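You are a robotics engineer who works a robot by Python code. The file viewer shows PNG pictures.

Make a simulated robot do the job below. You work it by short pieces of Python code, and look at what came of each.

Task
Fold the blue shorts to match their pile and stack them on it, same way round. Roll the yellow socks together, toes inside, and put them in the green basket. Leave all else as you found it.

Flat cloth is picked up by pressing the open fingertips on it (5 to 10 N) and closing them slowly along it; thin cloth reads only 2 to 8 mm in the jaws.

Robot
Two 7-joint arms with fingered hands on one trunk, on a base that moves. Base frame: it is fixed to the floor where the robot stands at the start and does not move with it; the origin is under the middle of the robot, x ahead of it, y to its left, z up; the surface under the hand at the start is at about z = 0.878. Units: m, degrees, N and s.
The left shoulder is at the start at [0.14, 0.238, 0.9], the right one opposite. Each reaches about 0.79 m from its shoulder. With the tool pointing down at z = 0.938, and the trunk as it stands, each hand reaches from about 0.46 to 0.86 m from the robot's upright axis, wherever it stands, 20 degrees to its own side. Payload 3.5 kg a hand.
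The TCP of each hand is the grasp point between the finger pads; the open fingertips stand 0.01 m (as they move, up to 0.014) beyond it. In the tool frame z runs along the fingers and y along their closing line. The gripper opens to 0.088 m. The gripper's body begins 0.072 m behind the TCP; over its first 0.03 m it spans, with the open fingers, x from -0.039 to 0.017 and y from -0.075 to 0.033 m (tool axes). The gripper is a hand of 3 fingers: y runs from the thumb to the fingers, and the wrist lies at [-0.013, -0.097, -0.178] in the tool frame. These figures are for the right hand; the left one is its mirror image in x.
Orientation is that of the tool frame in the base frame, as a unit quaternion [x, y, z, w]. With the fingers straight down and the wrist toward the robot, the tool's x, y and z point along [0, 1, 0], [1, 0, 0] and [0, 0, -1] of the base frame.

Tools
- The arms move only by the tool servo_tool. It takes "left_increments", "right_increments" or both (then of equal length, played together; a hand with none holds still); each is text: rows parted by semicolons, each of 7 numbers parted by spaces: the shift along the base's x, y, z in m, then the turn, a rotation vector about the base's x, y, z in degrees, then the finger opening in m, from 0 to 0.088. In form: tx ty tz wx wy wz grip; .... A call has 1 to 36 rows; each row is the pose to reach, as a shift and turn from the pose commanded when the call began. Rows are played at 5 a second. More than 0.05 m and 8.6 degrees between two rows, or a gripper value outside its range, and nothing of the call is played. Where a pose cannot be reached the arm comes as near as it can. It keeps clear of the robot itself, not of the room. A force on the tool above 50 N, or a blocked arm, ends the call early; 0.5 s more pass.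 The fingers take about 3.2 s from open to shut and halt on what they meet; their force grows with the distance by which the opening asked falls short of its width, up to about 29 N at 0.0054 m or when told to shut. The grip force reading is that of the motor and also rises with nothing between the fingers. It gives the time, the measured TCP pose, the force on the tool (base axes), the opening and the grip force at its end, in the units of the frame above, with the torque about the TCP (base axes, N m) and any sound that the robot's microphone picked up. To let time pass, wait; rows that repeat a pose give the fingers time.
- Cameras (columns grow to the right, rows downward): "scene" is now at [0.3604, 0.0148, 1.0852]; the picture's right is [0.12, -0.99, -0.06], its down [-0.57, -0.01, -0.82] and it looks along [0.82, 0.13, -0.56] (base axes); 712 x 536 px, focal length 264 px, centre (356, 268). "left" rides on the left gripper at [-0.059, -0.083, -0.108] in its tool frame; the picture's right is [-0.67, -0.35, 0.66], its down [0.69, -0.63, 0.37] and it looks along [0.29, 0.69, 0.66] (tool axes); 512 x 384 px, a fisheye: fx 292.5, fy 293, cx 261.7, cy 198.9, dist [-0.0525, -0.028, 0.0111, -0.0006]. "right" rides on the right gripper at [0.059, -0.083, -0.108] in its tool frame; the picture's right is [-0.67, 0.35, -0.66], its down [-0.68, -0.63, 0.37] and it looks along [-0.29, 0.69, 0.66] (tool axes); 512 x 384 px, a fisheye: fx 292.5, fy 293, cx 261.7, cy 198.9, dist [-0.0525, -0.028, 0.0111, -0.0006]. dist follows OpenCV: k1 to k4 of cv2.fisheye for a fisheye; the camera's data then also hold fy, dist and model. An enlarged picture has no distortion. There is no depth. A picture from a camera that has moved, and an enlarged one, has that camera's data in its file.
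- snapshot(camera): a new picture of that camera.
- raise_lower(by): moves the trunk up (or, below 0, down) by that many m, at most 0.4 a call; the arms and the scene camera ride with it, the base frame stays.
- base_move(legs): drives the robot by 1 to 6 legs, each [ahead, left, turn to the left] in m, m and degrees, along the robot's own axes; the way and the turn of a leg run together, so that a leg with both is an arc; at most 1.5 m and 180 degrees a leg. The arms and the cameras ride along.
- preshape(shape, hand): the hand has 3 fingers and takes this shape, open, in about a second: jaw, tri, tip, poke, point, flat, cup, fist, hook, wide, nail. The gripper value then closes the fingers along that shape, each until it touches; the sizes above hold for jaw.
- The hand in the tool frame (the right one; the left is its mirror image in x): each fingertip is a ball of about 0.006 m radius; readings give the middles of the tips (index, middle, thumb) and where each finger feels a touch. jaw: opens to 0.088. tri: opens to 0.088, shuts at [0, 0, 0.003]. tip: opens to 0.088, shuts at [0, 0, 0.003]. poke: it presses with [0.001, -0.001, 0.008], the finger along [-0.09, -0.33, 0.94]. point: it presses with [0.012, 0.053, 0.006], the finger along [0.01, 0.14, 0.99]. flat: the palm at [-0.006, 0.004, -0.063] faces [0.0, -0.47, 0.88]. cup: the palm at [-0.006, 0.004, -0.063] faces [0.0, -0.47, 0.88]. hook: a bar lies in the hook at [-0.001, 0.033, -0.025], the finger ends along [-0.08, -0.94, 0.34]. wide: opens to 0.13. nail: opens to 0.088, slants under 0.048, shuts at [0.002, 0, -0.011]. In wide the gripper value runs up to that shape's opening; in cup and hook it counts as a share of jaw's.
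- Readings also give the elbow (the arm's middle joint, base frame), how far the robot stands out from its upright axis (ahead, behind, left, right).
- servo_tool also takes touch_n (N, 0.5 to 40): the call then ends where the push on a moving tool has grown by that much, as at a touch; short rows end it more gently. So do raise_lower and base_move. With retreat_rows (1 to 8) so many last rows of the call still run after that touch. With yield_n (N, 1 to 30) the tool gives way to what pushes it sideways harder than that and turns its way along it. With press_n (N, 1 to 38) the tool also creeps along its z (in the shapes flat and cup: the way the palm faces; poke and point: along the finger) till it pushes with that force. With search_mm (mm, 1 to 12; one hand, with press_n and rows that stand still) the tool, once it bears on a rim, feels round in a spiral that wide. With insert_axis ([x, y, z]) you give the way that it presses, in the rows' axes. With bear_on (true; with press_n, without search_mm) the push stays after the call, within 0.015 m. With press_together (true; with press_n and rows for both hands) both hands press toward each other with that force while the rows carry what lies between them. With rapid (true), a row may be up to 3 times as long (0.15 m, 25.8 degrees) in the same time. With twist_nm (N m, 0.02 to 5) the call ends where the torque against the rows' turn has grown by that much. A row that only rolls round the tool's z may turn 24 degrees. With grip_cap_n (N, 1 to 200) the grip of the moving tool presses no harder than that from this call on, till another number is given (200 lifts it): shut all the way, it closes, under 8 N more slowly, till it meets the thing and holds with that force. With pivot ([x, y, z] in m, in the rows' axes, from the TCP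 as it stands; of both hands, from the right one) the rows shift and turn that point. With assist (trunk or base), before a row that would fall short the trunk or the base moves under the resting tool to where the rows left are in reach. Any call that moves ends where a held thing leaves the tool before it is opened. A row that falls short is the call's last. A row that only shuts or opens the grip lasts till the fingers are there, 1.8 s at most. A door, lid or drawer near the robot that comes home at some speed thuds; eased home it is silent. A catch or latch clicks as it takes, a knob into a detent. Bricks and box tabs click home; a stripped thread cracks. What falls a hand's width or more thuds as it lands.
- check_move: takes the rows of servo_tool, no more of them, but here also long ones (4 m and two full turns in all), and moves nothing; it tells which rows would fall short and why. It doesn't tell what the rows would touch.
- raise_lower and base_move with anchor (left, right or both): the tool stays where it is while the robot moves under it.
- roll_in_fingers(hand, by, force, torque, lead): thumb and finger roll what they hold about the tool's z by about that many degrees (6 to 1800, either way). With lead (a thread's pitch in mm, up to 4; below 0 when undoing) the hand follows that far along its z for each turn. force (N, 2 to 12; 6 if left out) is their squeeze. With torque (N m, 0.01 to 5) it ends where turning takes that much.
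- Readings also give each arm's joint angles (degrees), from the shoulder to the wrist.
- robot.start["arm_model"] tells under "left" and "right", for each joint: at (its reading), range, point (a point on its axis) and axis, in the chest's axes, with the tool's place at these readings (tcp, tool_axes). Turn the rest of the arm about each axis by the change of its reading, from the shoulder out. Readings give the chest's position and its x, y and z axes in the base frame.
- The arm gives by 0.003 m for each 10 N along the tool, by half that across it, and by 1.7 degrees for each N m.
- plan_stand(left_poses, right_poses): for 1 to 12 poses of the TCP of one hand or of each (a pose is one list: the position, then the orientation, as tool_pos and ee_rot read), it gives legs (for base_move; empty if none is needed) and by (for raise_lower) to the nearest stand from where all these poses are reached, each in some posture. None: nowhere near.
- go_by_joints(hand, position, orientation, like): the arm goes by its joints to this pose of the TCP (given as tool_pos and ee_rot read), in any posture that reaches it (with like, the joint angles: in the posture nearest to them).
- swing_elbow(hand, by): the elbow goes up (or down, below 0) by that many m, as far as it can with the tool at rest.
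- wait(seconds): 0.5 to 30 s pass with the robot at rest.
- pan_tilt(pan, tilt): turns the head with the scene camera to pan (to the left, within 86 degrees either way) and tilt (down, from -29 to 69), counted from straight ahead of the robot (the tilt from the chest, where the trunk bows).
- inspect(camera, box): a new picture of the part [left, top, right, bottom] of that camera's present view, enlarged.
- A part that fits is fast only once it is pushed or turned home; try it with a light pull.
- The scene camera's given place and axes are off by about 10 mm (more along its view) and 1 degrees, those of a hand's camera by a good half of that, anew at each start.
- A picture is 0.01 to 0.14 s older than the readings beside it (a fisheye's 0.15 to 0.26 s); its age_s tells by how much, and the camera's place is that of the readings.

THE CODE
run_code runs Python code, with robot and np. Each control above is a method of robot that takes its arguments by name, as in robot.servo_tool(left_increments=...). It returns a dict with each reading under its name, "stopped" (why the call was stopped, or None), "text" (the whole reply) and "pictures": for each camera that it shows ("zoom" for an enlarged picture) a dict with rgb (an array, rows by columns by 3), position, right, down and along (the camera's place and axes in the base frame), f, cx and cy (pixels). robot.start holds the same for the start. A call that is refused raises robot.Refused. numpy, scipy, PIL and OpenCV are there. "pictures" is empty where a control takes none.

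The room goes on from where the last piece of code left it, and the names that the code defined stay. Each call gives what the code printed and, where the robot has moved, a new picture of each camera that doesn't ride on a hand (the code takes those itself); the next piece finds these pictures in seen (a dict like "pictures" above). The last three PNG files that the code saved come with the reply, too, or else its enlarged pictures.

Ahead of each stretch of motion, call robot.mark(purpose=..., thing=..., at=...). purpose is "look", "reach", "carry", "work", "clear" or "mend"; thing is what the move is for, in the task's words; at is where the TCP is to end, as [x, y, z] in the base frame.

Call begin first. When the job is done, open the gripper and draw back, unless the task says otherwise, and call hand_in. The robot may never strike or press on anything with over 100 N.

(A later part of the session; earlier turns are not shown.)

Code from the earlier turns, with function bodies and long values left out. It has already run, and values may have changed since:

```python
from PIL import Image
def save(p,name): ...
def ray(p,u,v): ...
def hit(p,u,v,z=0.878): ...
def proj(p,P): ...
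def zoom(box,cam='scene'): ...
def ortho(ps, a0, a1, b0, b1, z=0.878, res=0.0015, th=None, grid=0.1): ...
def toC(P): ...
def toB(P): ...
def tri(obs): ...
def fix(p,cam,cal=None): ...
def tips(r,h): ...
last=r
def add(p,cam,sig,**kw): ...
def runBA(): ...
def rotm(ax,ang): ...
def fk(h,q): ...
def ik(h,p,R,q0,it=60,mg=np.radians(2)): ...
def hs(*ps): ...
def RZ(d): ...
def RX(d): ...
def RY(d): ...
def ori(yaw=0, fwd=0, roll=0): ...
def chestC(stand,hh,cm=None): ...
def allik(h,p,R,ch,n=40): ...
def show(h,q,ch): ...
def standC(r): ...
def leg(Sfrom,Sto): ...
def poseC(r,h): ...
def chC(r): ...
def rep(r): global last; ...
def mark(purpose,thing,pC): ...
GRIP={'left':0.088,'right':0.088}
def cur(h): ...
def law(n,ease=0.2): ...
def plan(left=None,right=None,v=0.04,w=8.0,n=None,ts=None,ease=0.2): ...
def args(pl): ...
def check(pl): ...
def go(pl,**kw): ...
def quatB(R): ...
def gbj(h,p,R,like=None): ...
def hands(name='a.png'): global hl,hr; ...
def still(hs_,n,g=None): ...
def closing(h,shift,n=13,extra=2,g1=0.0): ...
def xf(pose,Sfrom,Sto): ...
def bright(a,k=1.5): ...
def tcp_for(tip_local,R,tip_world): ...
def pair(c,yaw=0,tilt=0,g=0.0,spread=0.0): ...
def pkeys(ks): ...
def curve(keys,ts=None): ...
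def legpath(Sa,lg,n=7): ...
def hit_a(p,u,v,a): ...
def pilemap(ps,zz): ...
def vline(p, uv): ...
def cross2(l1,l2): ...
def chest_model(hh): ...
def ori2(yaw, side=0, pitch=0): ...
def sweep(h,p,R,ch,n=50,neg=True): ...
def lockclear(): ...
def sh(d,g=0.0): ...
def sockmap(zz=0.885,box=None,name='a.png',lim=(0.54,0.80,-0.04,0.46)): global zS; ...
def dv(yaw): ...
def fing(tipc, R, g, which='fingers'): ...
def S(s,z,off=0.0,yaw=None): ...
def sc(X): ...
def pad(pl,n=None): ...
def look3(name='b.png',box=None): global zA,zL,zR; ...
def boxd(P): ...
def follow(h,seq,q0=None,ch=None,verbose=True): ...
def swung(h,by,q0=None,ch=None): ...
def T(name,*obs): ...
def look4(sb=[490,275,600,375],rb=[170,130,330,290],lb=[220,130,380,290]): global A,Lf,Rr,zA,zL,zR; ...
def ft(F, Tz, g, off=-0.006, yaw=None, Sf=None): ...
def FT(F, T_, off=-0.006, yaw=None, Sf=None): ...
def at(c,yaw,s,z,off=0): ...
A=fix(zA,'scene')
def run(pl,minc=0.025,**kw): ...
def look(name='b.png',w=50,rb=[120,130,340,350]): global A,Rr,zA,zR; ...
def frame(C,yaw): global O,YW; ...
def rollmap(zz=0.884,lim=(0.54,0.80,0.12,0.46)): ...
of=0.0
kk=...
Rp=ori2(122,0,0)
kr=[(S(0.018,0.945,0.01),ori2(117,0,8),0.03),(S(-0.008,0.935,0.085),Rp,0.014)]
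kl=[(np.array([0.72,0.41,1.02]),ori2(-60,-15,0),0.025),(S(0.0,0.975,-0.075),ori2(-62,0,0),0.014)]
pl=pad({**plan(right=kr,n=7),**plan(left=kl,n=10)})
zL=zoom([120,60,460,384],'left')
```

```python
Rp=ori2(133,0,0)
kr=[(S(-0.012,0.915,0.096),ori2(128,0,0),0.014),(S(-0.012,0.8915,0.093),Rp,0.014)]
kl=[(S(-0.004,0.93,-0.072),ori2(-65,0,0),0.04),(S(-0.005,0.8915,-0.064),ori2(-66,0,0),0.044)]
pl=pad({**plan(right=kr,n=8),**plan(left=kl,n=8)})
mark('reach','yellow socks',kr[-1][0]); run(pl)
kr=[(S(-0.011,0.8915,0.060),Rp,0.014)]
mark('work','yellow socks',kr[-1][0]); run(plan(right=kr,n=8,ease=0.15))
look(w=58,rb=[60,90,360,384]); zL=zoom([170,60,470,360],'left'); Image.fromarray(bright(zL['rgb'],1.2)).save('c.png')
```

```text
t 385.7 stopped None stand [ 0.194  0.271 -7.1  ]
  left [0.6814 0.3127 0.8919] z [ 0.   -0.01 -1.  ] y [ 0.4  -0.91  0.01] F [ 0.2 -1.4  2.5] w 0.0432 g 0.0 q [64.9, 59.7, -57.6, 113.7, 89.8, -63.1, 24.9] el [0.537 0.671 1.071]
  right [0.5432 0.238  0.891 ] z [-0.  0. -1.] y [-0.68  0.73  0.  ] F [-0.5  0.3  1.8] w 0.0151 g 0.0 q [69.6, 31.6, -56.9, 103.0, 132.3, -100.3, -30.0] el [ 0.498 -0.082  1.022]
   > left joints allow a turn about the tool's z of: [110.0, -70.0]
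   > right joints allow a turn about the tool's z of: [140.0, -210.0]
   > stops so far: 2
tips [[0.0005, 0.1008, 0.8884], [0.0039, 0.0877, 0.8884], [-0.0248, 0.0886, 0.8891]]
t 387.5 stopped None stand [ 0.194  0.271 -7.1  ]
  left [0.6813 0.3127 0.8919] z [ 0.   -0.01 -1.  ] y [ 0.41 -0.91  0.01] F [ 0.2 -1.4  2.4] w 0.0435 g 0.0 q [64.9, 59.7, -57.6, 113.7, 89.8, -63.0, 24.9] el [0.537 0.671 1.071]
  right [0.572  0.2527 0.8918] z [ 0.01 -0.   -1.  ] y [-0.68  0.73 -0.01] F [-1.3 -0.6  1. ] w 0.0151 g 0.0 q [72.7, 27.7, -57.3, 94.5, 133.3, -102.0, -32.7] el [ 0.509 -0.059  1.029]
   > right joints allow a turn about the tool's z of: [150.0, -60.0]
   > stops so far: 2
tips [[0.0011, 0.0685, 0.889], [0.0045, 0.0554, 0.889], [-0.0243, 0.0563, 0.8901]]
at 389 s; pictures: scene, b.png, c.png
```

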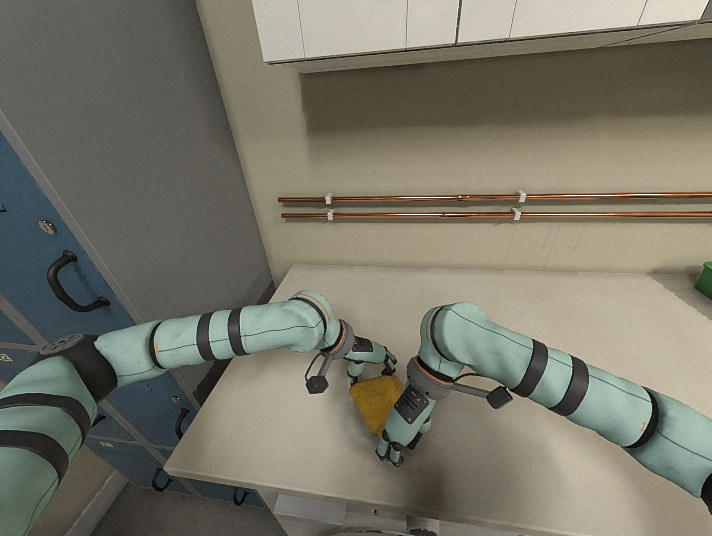

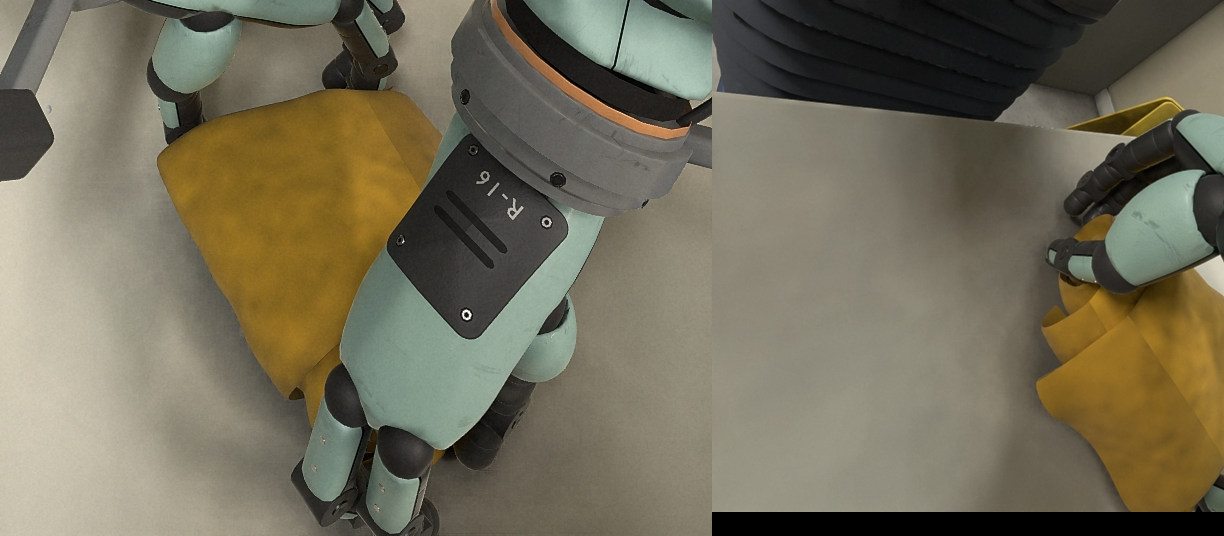

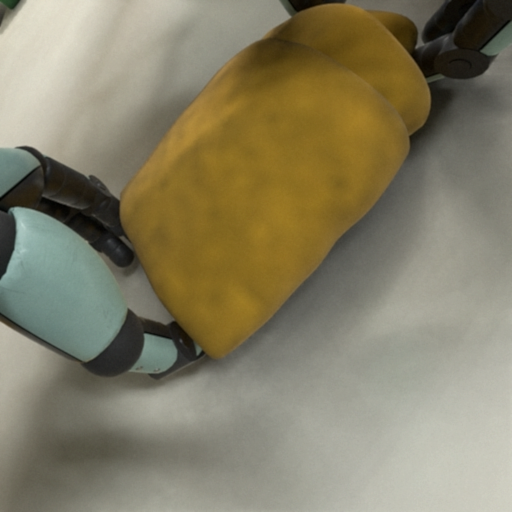

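```python
kr=[(S(-0.010,0.8925,0.038),Rp,0.014)]
mark('work','yellow socks',kr[-1][0]); run(plan(right=kr,n=7,ease=0.15))
look(w=58,rb=[140,110,400,370]); zL=zoom([170,60,470,360],'left'); Image.fromarray(bright(zL['rgb'],1.2)).save('c.png')
```

```text
t 390.9 stopped None stand [ 0.194  0.271 -7.1  ]
  left [0.6813 0.3127 0.892 ] z [ 0.   -0.01 -1.  ] y [ 0.41 -0.91  0.01] F [ 0.6 -1.2  2.4] w 0.0435 g 0.1 q [64.9, 59.7, -57.6, 113.7, 89.8, -63.0, 24.9] el [0.537 0.671 1.071]
  right [0.5916 0.2628 0.8923] z [ 0.  0. -1.] y [-0.68  0.73 -0.  ] F [-1.6  0.5  0.1] w 0.0151 g 0.0 q [74.4, 24.9, -57.0, 88.0, 134.3, -103.1, -35.3] el [ 0.515 -0.043  1.033]
   > right joints allow a turn about the tool's z of: [150.0, -60.0]
   > stops so far: 2
tips [[0.0016, 0.0464, 0.8896], [0.0049, 0.0333, 0.8896], [-0.0238, 0.0343, 0.8905]]
at 392 s; pictures: scene, b.png, c.png
```

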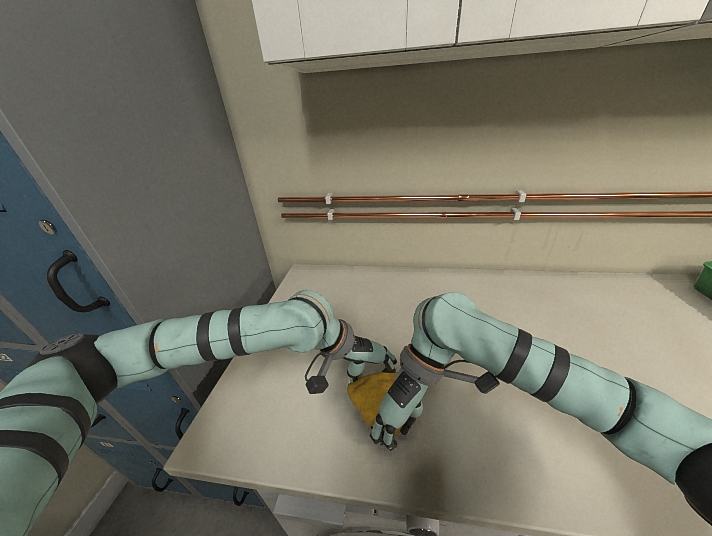

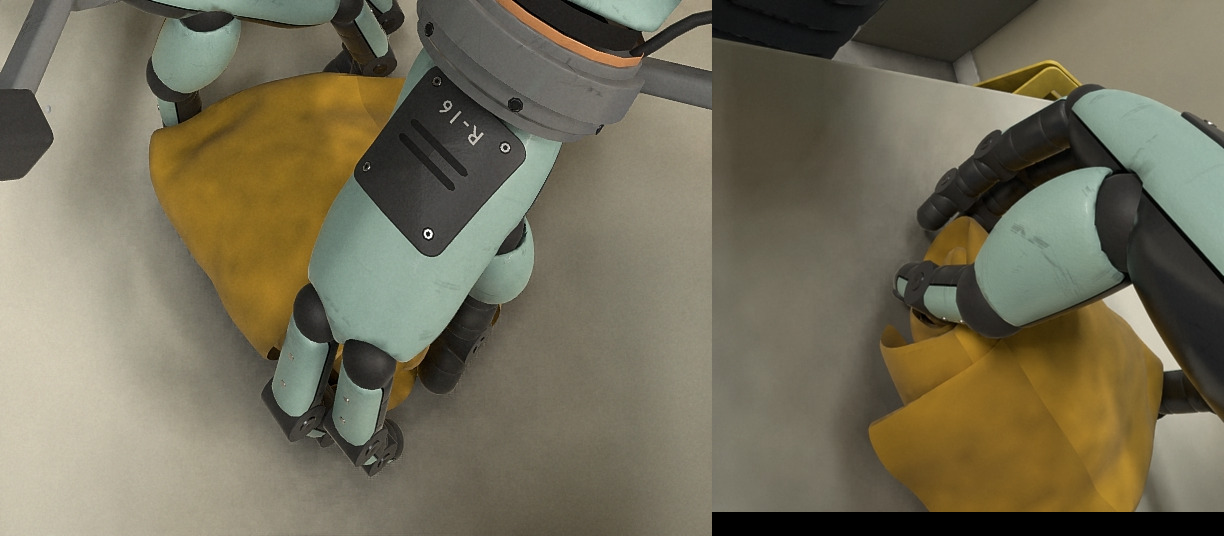

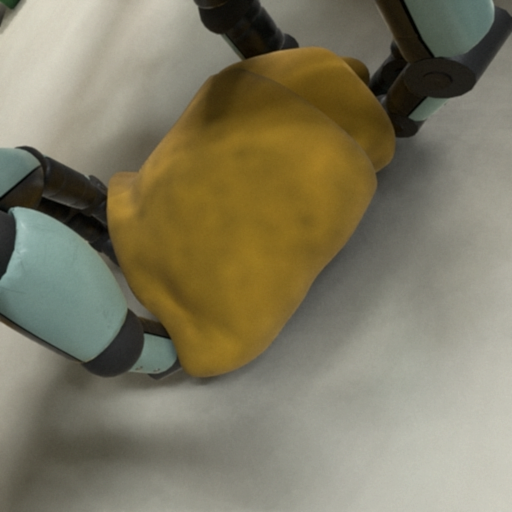

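```python
kr=[(S(-0.010,0.903,0.060),ori2(131,0,0),0.02),(S(-0.009,0.942,0.045),ori2(124,0,-2),0.055),(S(-0.008,0.95,-0.005),ori2(117,0,-5),0.088)]
kl=[(S(-0.003,0.91,-0.082),ori2(-66,0,0),0.044),(S(0.04,0.98,-0.09),ori2(-60,-8,0),0.044),(np.array([0.72,0.50,1.05]),ori2(-45,-25,4),0.044)]
plL=plan(left=kl,n=11); plR=plan(right=kr,n=14)
mark('reach','yellow socks',kr[-1][0]); run(pad({**plL,**plR})); FOC=S(-0.01,0.9,-0.01); look(w=58,rb=[80,130,380,384])
rollmap(zz=0.893,lim=(0.50,0.76,0.16,0.42))
```

```text
t 396.0 stopped None stand [ 0.194  0.271 -7.1  ]
  left [0.7205 0.4996 1.0495] z [ 0.34  0.26 -0.9 ] y [ 0.7  -0.71  0.06] F [-2.2 -1.2 -0.2] w 0.044 g 0.0 q [69.9, 95.4, -47.8, 128.3, 87.8, -68.4, 35.9] el [0.43  0.763 1.197]
  right [0.6292 0.2842 0.9498] z [ 0.03 -0.08 -1.  ] y [-0.45  0.89 -0.08] F [-0.8 -0.7 -0.2] w 0.0829 g 0.1 q [84.4, 24.5, -57.3, 84.3, 131.2, -97.9, -20.8] el [ 0.533 -0.026  1.083]
   > left joints allow a turn about the tool's z of: [120.0, -80.0]
   > right joints allow a turn about the tool's z of: [150.0, -50.0]
   > stops so far: 2
tips [[0.0416, 0.0019, 0.9433], [0.0419, -0.0141, 0.942], [-0.0574, -0.0059, 0.9527]]
at 396 s; pictures: scene, b.png, a.png
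```

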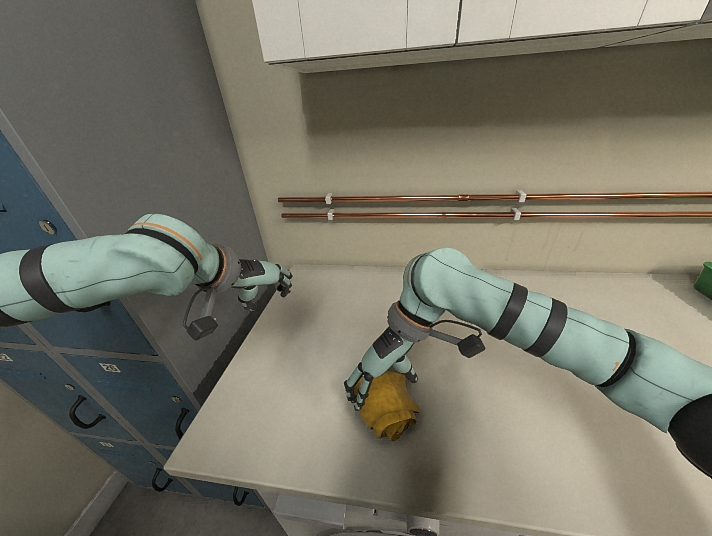

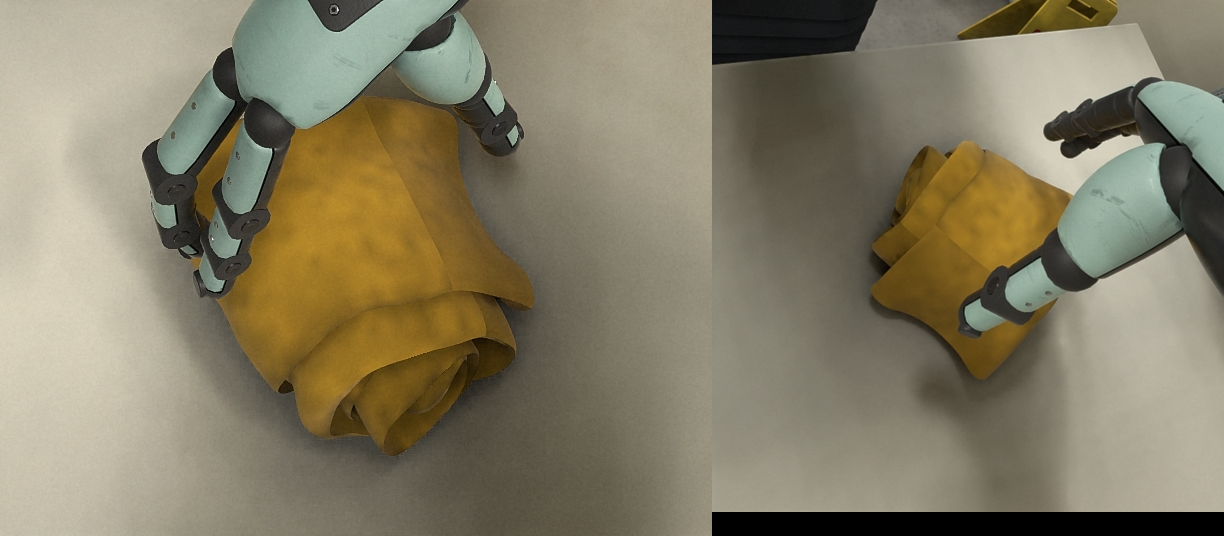

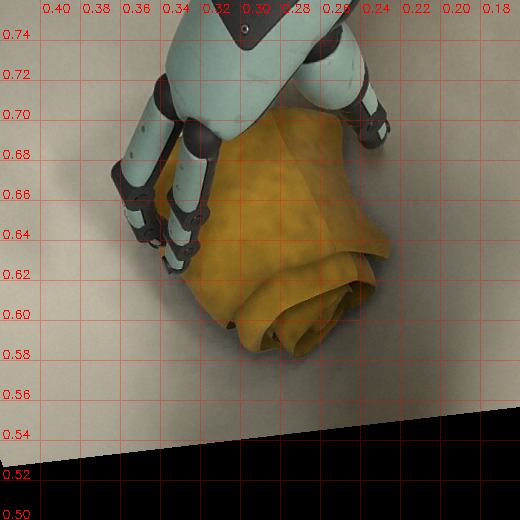

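```python
Rg=ori2(117,0,-4)
pg=S(-0.007,0.896,-0.017)
mark('reach','yellow socks',pg); run(plan(right=[(S(-0.007,0.925,-0.016),Rg,0.088),(pg,Rg,0.088)],n=6))
mark('work','yellow socks',pg); run({'right':closing('right',[0,0,0.001],n=12,extra=1,g1=0.028)})
look('a.png',w=58,rb=[100,110,380,384])
```

```text
t 397.6 stopped None stand [ 0.194  0.271 -7.1  ]
  left [0.7204 0.4998 1.0496] z [ 0.34  0.26 -0.9 ] y [ 0.7  -0.71  0.06] F [-2.2 -1.2 -0.2] w 0.044 g 0.0 q [69.9, 95.4, -47.8, 128.3, 87.8, -68.4, 35.9] el [0.43  0.763 1.197]
  right [0.6394 0.2894 0.8962] z [ 0.03 -0.07 -1.  ] y [-0.45  0.89 -0.07] F [-0.3  0.3  1.6] w 0.0829 g 0.1 q [79.3, 20.8, -58.3, 79.1, 125.4, -95.4, -27.3] el [ 0.527 -0.016  1.05 ]
   > right joints allow a turn about the tool's z of: [140.0, -60.0]
   > stops so far: 2
tips [[0.0419, -0.0095, 0.8901], [0.0422, -0.0255, 0.8889], [-0.0572, -0.0173, 0.8987]]
t 403.4 stopped None stand [ 0.194  0.271 -7.1  ]
  left [0.7204 0.4997 1.0496] z [ 0.34  0.26 -0.9 ] y [ 0.7  -0.71  0.06] F [-2.2 -1.3 -0.2] w 0.044 g 0.0 q [69.9, 95.4, -47.8, 128.3, 87.8, -68.4, 35.9] el [0.43  0.763 1.197]
  right [0.6394 0.2897 0.8975] z [ 0.03 -0.07 -1.  ] y [-0.45  0.89 -0.07] F [-0.9  0.5  1.6] w 0.0205 g 3.5 q [79.4, 20.8, -58.2, 79.1, 125.5, -95.5, -27.2] el [ 0.528 -0.015  1.051]
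   > right joints allow a turn about the tool's z of: [140.0, -60.0]
   > stops so far: 2
tips [[0.0085, -0.012, 0.8937], [0.0107, -0.0266, 0.8932], [-0.0205, -0.017, 0.8963]]
at 404 s; pictures: scene, a.png
```

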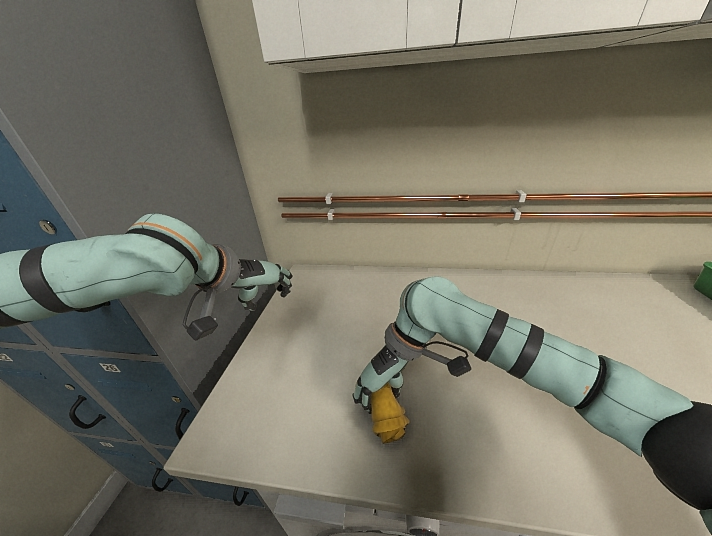

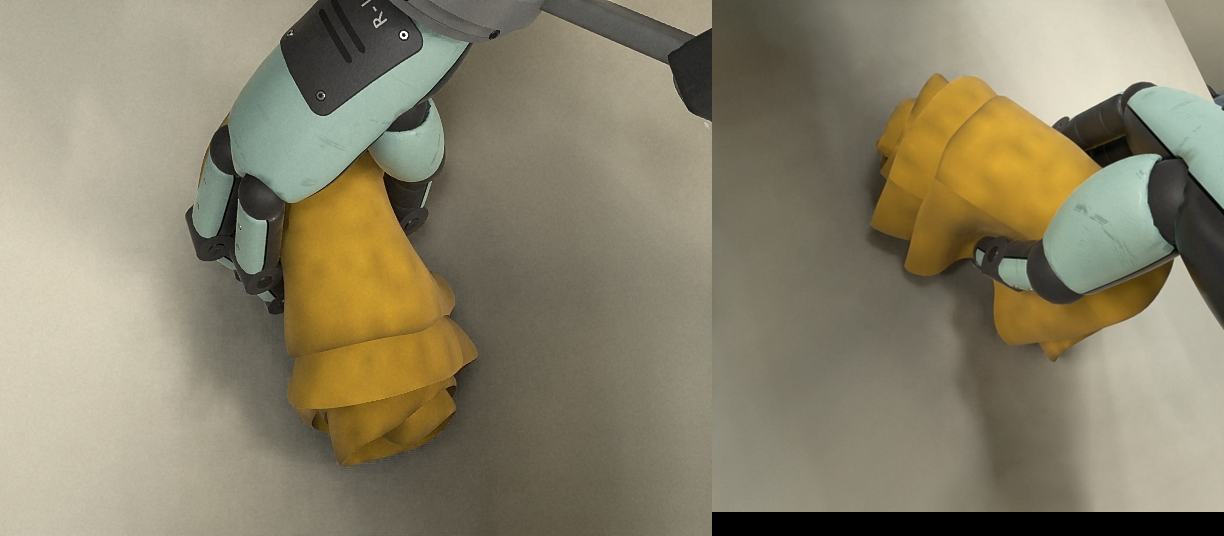

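```python
g=GRIP['right']
kk=[(cur('right')[0]+np.array([0,-0.004,0.04]),ori2(113,0,-3),g),(np.array([0.68,0.14,1.01]),ori2(65,0,2),g),(np.array([0.71,-0.04,1.04]),ori2(8,0,6),g)]
pl=plan(right=kk,w=7.5); o=follow('right',pl['right'])
mark('carry','yellow socks',kk[-1][0]); run(pl)
mark('look','green basket',kk[-1][0]); r_=robot.pan_tilt(pan=-42,tilt=24); rep(r_)
zR=zoom([100,110,380,384],'right'); Image.fromarray(bright(zR['rgb'],1.2)).save('a.png')
```

```text
right min clear 0.115 at row 1/18 el [ 0.529 -0.018  1.058] | maxerr 0.0003 | end el [ 0.374 -0.243  1.161] q [ 74.  79. -49. 112.  92. -75.  61.]
t 408.5 stopped None stand [ 0.194  0.271 -7.1  ]
  left [0.7204 0.4991 1.0497] z [ 0.34  0.26 -0.9 ] y [ 0.7  -0.71  0.06] F [-2.4 -1.4  0. ] w 0.044 g 0.1 q [69.8, 95.3, -47.8, 128.2, 87.7, -68.4, 35.9] el [0.429 0.762 1.197]
  right [ 0.7099 -0.0398  1.0404] z [ 0.11  0.01 -0.99] y [0.98 0.14 0.11] F [-0.6  0.1  0.1] w 0.0189 g 0.4 q [72.9, 78.6, -47.7, 112.4, 91.9, -76.2, 61.2] el [ 0.373 -0.243  1.158]
   > right joints allow a turn about the tool's z of: [80.0, -100.0]
   > stops so far: 2
tips [[-0.3347, 0.0466, 1.0382], [-0.3491, 0.0501, 1.0379], [-0.3303, 0.0796, 1.0356]]
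t 410.3 stopped None stand [ 0.194  0.271 -7.1  ]
  left [0.7204 0.499  1.0497] z [ 0.34  0.26 -0.9 ] y [ 0.7  -0.71  0.06] F [-2.3 -1.3  0. ] w 0.044 g 0.1 q [69.8, 95.3, -47.8, 128.2, 87.7, -68.4, 35.9] el [0.429 0.762 1.197]
  right [ 0.71   -0.0398  1.0403] z [ 0.11  0.01 -0.99] y [0.98 0.14 0.11] F [-0.6  0.1  0.1] w 0.0189 g 1.0 q [72.9, 78.6, -47.7, 112.3, 91.8, -76.2, 61.2] el [ 0.374 -0.243  1.158]
   > stops so far: 2
at 411 s; pictures: scene, a.png
```

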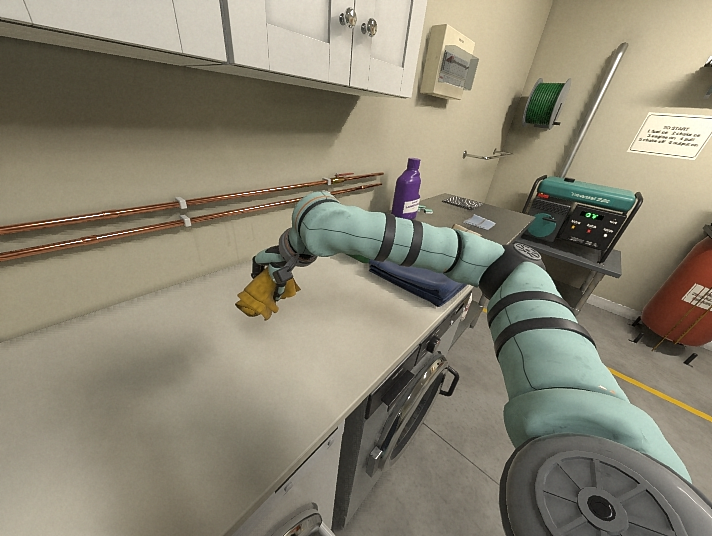

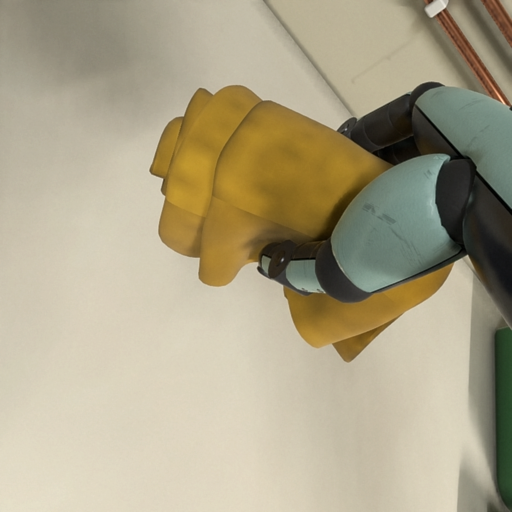

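```python
def boxdist(P,lo,hi):
    P=np.atleast_2d(P); return np.linalg.norm(np.maximum(np.maximum(np.array(lo)-P,P-np.array(hi)),0),axis=1)
def stackclear(q,ch,h='right'):
    pc,Rc=ch; x,_,P,_=fk(h,np.radians(q)); el=pc+Rc@P[3]; wr=pc+Rc@P[5]; sh=pc+Rc@P[1]; t=np.linspace(0,1,12)[:,None]
    f=lambda X:boxdist(X,(0.50,-0.78,0.8),(0.81,-0.44,0.945))
    return min(f(el)[0]-0.065,(f(el+(wr-el)*t)-0.05).min(),(f(sh+(el-sh)*t)-0.06).min())
S0=standC(last)
for St in ((0.18,-0.33,0),(0.18,-0.37,0),(0.18,-0.40,8)):
  for hh in (0.21,0.17,0.13):
    ch=chestC(St,hh); c0=xf(cur('right'),S0,np.array(St))
    c0=(c0[0],c0[1],0)
    f=curve([c0,(np.array([0.90,-0.61,1.02]),ori2(10,0,10),0),(np.array([0.92,-0.61,0.905]),ori2(10,0,10),0)])
    o=follow('right',[f(s) for s in np.linspace(0,1,14)],ch=ch,verbose=False)
    print(St,hh,c0[0].round(2),'err %.4f'%max(x[1] for x in o),'stack %.3f'%min(stackclear(x[3],ch) for x in o),'counter %.3f'%min(x[0] for x in o),o[-1][2].round(2),o[-1][3].round(0))
print(leg(S0,np.array((0.18,-0.37,0))))
```

```text
(0.18, -0.33, 0) 0.21 [ 0.73 -0.57  1.04] err 0.0003 stack 0.059 counter 0.126 [ 0.52 -0.72  1.07] [ 72.  48. -51.  57.  77. -52.  28.]
(0.18, -0.33, 0) 0.17 [ 0.73 -0.57  1.04] err 0.0003 stack 0.030 counter 0.097 [ 0.53 -0.74  1.04] [ 76.  55. -48.  67.  78. -59.  35.]
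(0.18, -0.33, 0) 0.13 [ 0.73 -0.57  1.04] err 0.0002 stack 0.002 counter 0.069 [ 0.54 -0.75  1.01] [ 80.  60. -45.  74.  81. -67.  40.]
(0.18, -0.37, 0) 0.21 [ 0.73 -0.61  1.04] err 0.0002 stack 0.058 counter 0.125 [ 0.53 -0.74  1.07] [ 74.  45. -53.  59.  72. -53.  36.]
(0.18, -0.37, 0) 0.17 [ 0.73 -0.61  1.04] err 0.0003 stack 0.030 counter 0.097 [ 0.54 -0.76  1.04] [ 78.  52. -50.  69.  74. -61.  42.]
(0.18, -0.37, 0) 0.13 [ 0.73 -0.61  1.04] err 0.0002 stack 0.002 counter 0.069 [ 0.55 -0.78  1.01] [ 82.  57. -48.  76.  78. -69.  46.]
(0.18, -0.4, 8) 0.21 [ 0.76 -0.57  1.04] err 0.0003 stack 0.062 counter 0.129 [ 0.55 -0.78  1.07] [ 67.  57. -52.  73.  68. -56.  49.]
(0.18, -0.4, 8) 0.17 [ 0.76 -0.57  1.04] err 0.0003 stack 0.039 counter 0.105 [ 0.56 -0.8   1.05] [ 71.  64. -50.  81.  73. -63.  53.]
(0.18, -0.4, 8) 0.13 [ 0.76 -0.57  1.04] err 0.0002 stack 0.016 counter 0.078 [ 0.57 -0.81  1.02] [ 76.  69. -47.  86.  78. -69.  55.]
[0.0258, -0.6407, 7.1]
at 411 s; pictures: none, as the robot has not moved
```

```python
St=np.array((0.17,-0.36,0)); mark('carry','yellow socks',xf(cur('right'),S0,St)[0])
rep(robot.base_move(legs=[leg(S0,St)]))
zR=robot.snapshot(camera='right')['pictures']['right']; Image.fromarray(bright(zR['rgb'],1.2)).resize((1024,768),Image.LANCZOS).save('a.png')
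```

```text
t 414.6 stopped None stand [ 0.166 -0.348 -0.6  ]
  left [ 0.6627 -0.0628  1.0498] z [ 0.31  0.3  -0.9 ] y [ 0.78 -0.62  0.06] F [ 0.4 -1.1  2. ] w 0.044 g 0.0 q [69.8, 95.3, -47.8, 128.2, 87.7, -68.4, 35.9] el [0.343 0.165 1.197]
  right [ 0.7165 -0.5989  1.0401] z [ 0.1   0.02 -0.99] y [0.96 0.26 0.11] F [-0.6  0.2 -0.8] w 0.0189 g 0.6 q [72.9, 78.6, -47.7, 112.3, 91.8, -76.2, 61.2] el [ 0.407 -0.84   1.158]
   > stops so far: 2
at 415 s; pictures: scene, a.png
```

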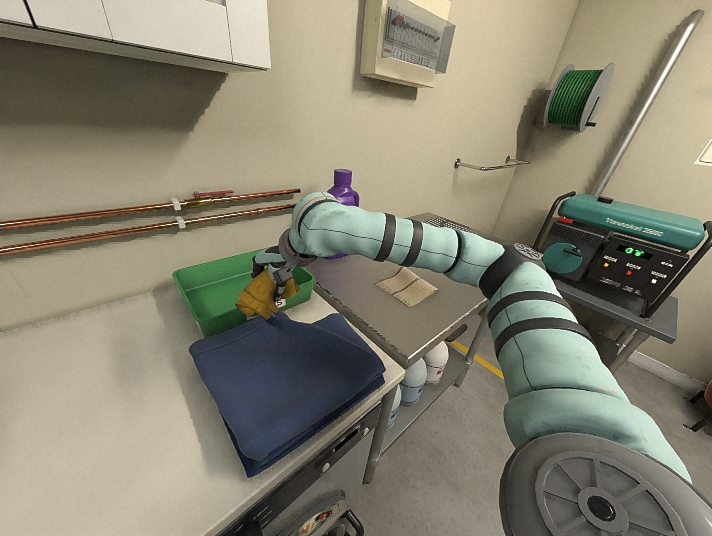

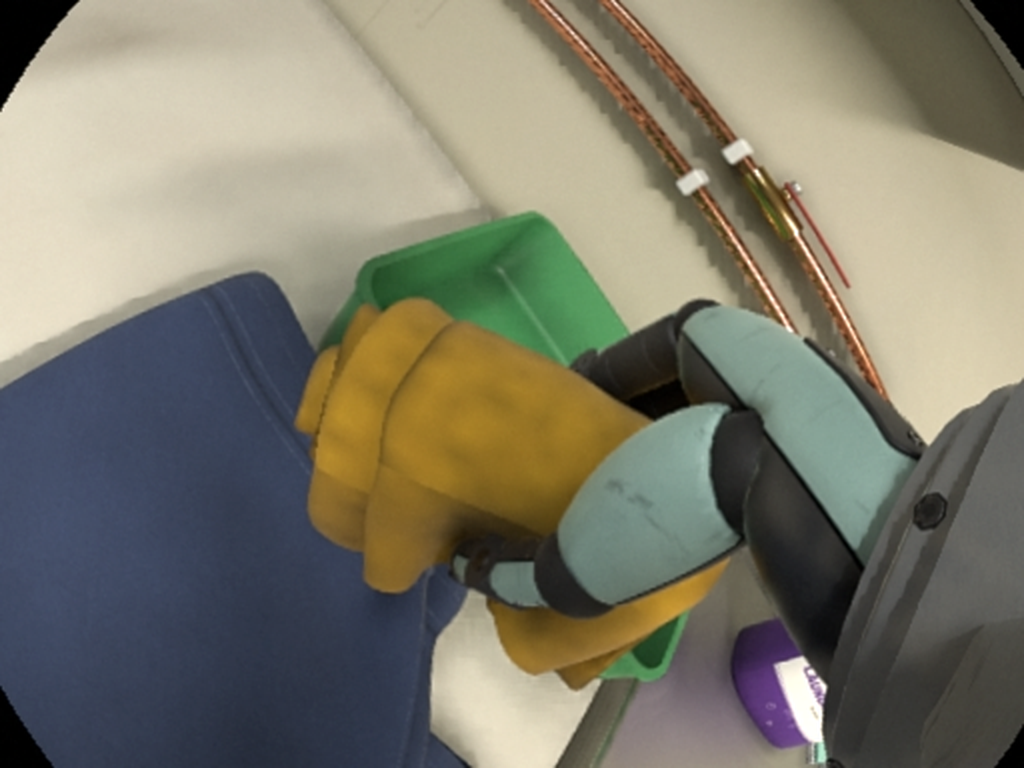

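```python
zA=zoom([160,220,340,355]); A=fix(zA,'scene'); Rr=fix(zR,'right'); Image.fromarray(zA['rgb']).save('a.png')
Sc=fix(seen['scene'],'scene')
for nm,a_,b_ in (('far left',(173,274),(269,106.5)),('near left',(201,322),(180,134)),('near right',(316,279),(329,339))):
    X,e=tri([(Sc,*a_),(Rr,*b_)]); print(nm,toC(X).round(3),np.round(e,4))
for nm,uv in (('fl',(173,274)),('nl',(201,322)),('nr',(316,279)),('far mid',(250,254))): print(nm,toC(hit(Sc,*uv,z=0.95)).round(3))
print('floor far left',toC(hit(Rr,248.5,132.5,z=0.882)).round(3))
```

```text
far left [ 1.048 -0.486  0.946] [0.0004 0.0004]
near left [ 0.816 -0.489  0.953] [0.0015 0.0015]
near right [ 0.837 -0.787  0.936] [0.0004 0.0004]
fl [ 1.042 -0.486  0.95 ]
nl [ 0.817 -0.49   0.95 ]
nr [ 0.82  -0.775  0.95 ]
far mid [ 1.045 -0.687  0.95 ]
floor far left [ 1.051 -0.498  0.882]
at 416 s; pictures: a.png
```

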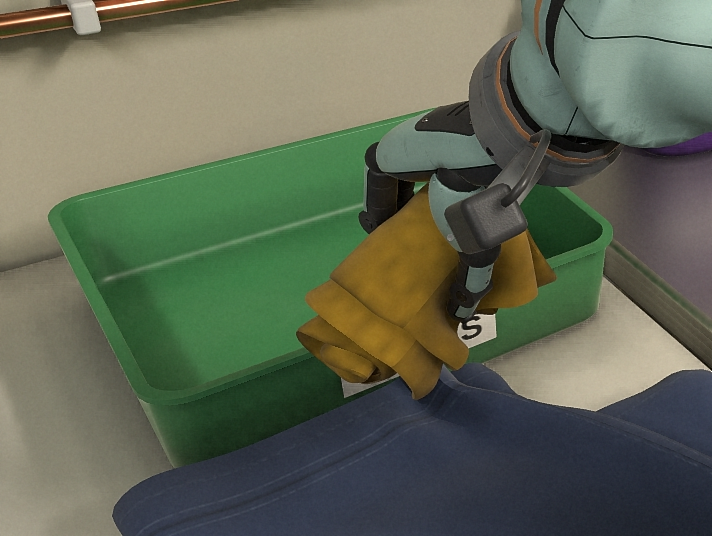

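```python
g=GRIP['right']; Rb=ori2(6,0,4)
kk=[(np.array([0.86,-0.615,1.03]),ori2(10,0,5),g),(np.array([0.918,-0.622,0.975]),Rb,g),(np.array([0.920,-0.622,0.906]),Rb,g)]
pl=plan(right=kk,v=0.03,ease=0.3); o=follow('right',pl['right']); print('stack',min(stackclear(x[3],chC(last)) for x in o),len(pl['right']))
assert min(stackclear(x[3],chC(last)) for x in o)>0.03
mark('carry','yellow socks',kk[-1][0]); run(pl)
FOC=np.array([0.92,-0.62,0.90]); look(w=50,rb=[100,110,380,384])
```

```text
right min clear 0.146 at row 15/15 el [ 0.527 -0.677  1.089] | maxerr 0.0003 | end el [ 0.527 -0.677  1.089] q [ 81.  37. -53.  36.  82. -57.  23.]
stack 0.07861495490402809 15
t 418.9 stopped None stand [ 0.166 -0.348 -0.6  ]
  left [ 0.6626 -0.0621  1.0497] z [ 0.31  0.3  -0.9 ] y [ 0.78 -0.62  0.06] F [ 0.7 -1.2  1.6] w 0.044 g 0.0 q [69.8, 95.4, -47.8, 128.3, 87.7, -68.4, 35.9] el [0.342 0.165 1.198]
  right [ 0.9201 -0.6217  0.9062] z [ 0.07  0.   -1.  ] y [0.99 0.11 0.07] F [-0.4  1.   0.7] w 0.0189 g 0.9 q [79.8, 37.8, -51.2, 37.6, 80.4, -57.4, 23.5] el [ 0.526 -0.681  1.086]
   > right joints allow a turn about the tool's z of: [50.0, -10.0]
   > stops so far: 2
tips [[-0.9504, 0.1129, 0.9034], [-0.9647, 0.1169, 0.903], [-0.9448, 0.1458, 0.9019]]
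at 419 s; pictures: scene, b.png
```

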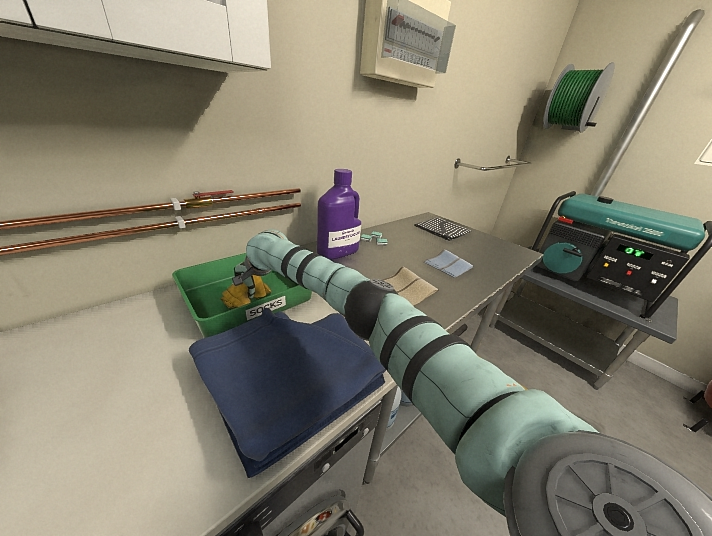

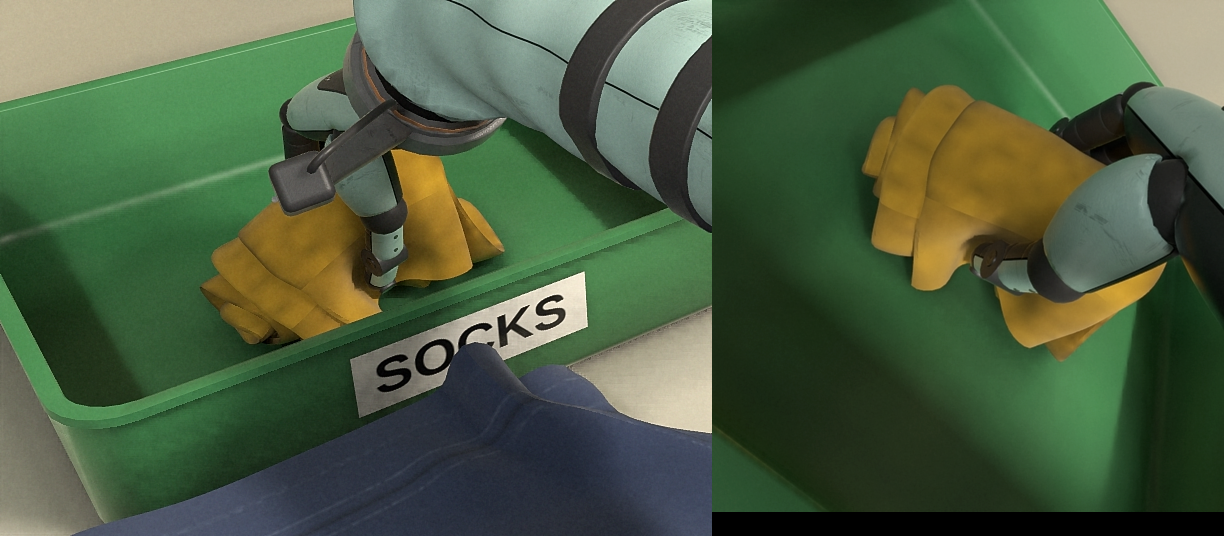

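```python
p,R,g=cur('right')
mark('clear','yellow socks',np.array([0.90,-0.622,1.0]))
k=[(p+np.array([0,0,-0.003]),R,0.05),(p+np.array([0,0,-0.002]),R,0.088)]
pl=plan(right=k,n=14,ease=0.05); run(pl); look('a.png',w=50,rb=[100,110,380,384])
run(plan(right=[(p+np.array([0,0,0.045]),R,0.088),(np.array([0.895,-0.622,1.0]),R,0.088)],n=7)); look(w=50,rb=[80,130,380,384])
```

```text
t 425.8 stopped None stand [ 0.166 -0.348 -0.6  ]
  left [ 0.6626 -0.062   1.0497] z [ 0.31  0.3  -0.9 ] y [ 0.78 -0.62  0.06] F [ 0.7 -1.2  1.6] w 0.044 g 0.0 q [69.8, 95.4, -47.8, 128.3, 87.7, -68.4, 35.9] el [0.342 0.165 1.198]
  right [ 0.9198 -0.6214  0.904 ] z [ 0.07  0.   -1.  ] y [0.99 0.11 0.07] F [-0.1  0.8  1. ] w 0.0826 g 0.1 q [79.6, 37.7, -51.2, 37.6, 80.2, -57.2, 23.7] el [ 0.525 -0.68   1.085]
   > right joints allow a turn about the tool's z of: [50.0, -10.0]
   > stops so far: 2
tips [[-0.9606, 0.0827, 0.9058], [-0.9748, 0.0865, 0.9042], [-0.9324, 0.1775, 0.8999]]
t 427.5 stopped None stand [ 0.166 -0.348 -0.6  ]
  left [ 0.6624 -0.062   1.0498] z [ 0.31  0.3  -0.9 ] y [ 0.78 -0.62  0.06] F [ 0.  -1.4  1.2] w 0.044 g 0.2 q [69.8, 95.4, -47.8, 128.3, 87.7, -68.4, 35.9] el [0.342 0.165 1.198]
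  right [ 0.8952 -0.6222  1.0003] z [ 0.08  0.   -1.  ] y [0.99 0.11 0.08] F [ 0.4 -0.2 -0.4] w 0.0826 g 0.0 q [83.6, 48.5, -51.8, 55.5, 85.5, -71.2, 37.2] el [ 0.512 -0.724  1.126]
   > right joints allow a turn about the tool's z of: [70.0, -30.0]
   > stops so far: 2
tips [[-0.9505, 0.1052, 1.0023], [-0.9648, 0.1089, 1.0006], [-0.9223, 0.1999, 0.9961]]
at 427 s; pictures: scene, a.png, b.png
```

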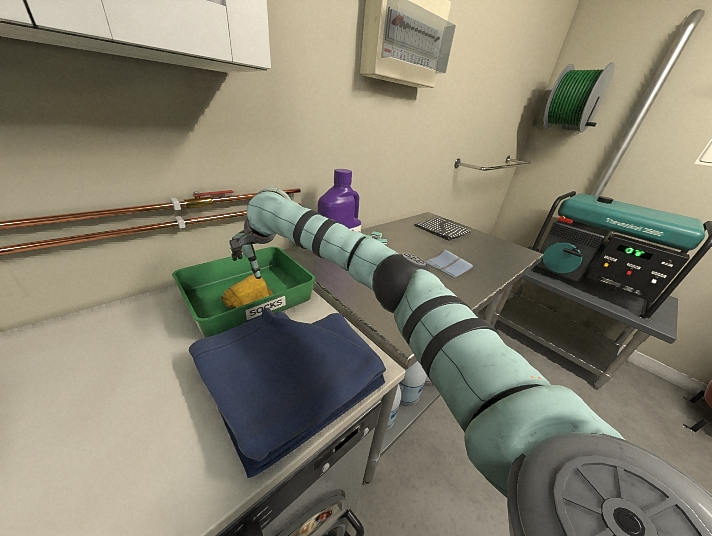

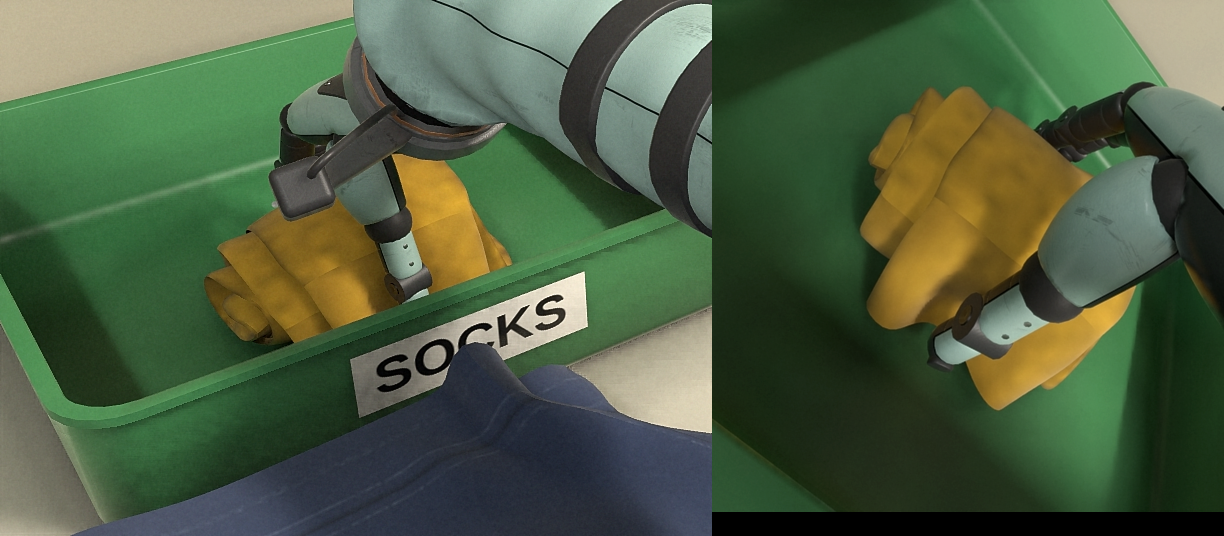

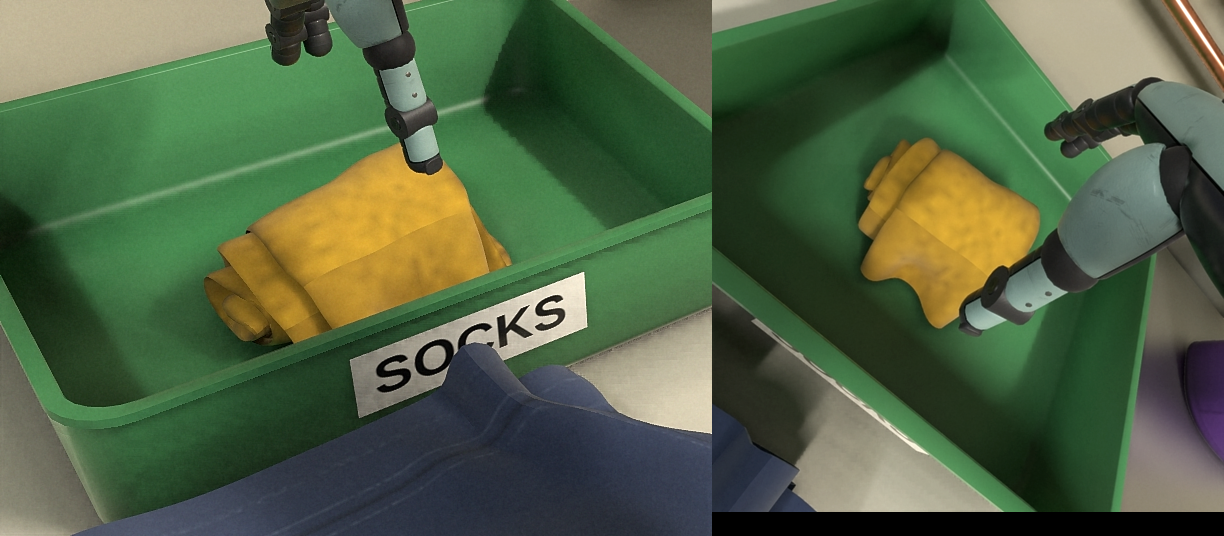

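```python
kr=[(np.array([0.82,-0.63,1.07]),ori2(4,0,6),0.088),(np.array([0.63,-0.70,1.13]),ori2(-5,0,8),0.088)]
kl=[(np.array([0.60,-0.06,1.10]),ori2(-35,-20,4),0.088)]
plR=plan(right=kr,ease=0.3); pl={**plR,**plan(left=kl,n=len(plR['right']))}
o=follow('right',pl['right']); print('stack',min(stackclear(x[3],chC(last)) for x in o))
mark('clear','yellow socks',kr[-1][0]); run(pl)
z0=zoom([190,255,300,335])
rep(robot.wait(seconds=4))
z1=zoom([190,255,300,335]); z2=zoom([170,290,410,485])
print('change',np.abs(z0['rgb'].astype(float)-z1['rgb']).mean())
Image.fromarray(bright(np.array(hs(z1,z2)),1.2)).save('a.png')
hands('b.png')
```

```text
right min clear 0.186 at row 1/11 el [ 0.509 -0.731  1.129] | maxerr 0.0000 | end el [ 0.284 -0.871  1.235] q [ 76. 107. -43. 124. 106. -81.  74.]
stack 0.11921983334346625
t 430.6 stopped None stand [ 0.166 -0.348 -0.6  ]
  left [ 0.6005 -0.0599  1.1001] z [ 0.25  0.24 -0.94] y [ 0.81 -0.58  0.07] F [-0.5 -2.2  2.1] w 0.0813 g 0.1 q [73.9, 108.6, -42.7, 134.9, 105.2, -68.3, 36.7] el [0.281 0.167 1.238]
  right [ 0.6303 -0.7006  1.1295] z [ 0.13 -0.01 -0.99] y [ 0.99 -0.09  0.13] F [0.  1.1 0. ] w 0.0826 g 0.1 q [75.3, 106.7, -42.5, 123.5, 106.6, -81.2, 74.1] el [ 0.283 -0.87   1.235]
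   > left joints allow a turn about the tool's z of: [80.0, -70.0]
   > right joints allow a turn about the tool's z of: [60.0, -90.0]
   > stops so far: 2
tips [[-0.9139, 0.381, 1.1344], [-0.9272, 0.3874, 1.1328], [-0.8681, 0.468, 1.1223]]
t 434.9 stopped None stand [ 0.166 -0.348 -0.6  ]
  left [ 0.5996 -0.0593  1.1001] z [ 0.25  0.24 -0.94] y [ 0.81 -0.58  0.07] F [-0.4 -2.2  2.1] w 0.0813 g 0.1 q [73.9, 109.0, -42.7, 135.0, 105.3, -68.0, 36.5] el [0.28  0.167 1.239]
  right [ 0.6305 -0.7006  1.1294] z [ 0.13 -0.01 -0.99] y [ 0.99 -0.09  0.13] F [-0.1  1.1  0. ] w 0.0826 g 0.1 q [75.3, 106.6, -42.5, 123.5, 106.6, -81.2, 74.1] el [ 0.283 -0.87   1.235]
   > stops so far: 2
change 1.8525866104868913
at 436 s; pictures: scene, a.png, b.png
```

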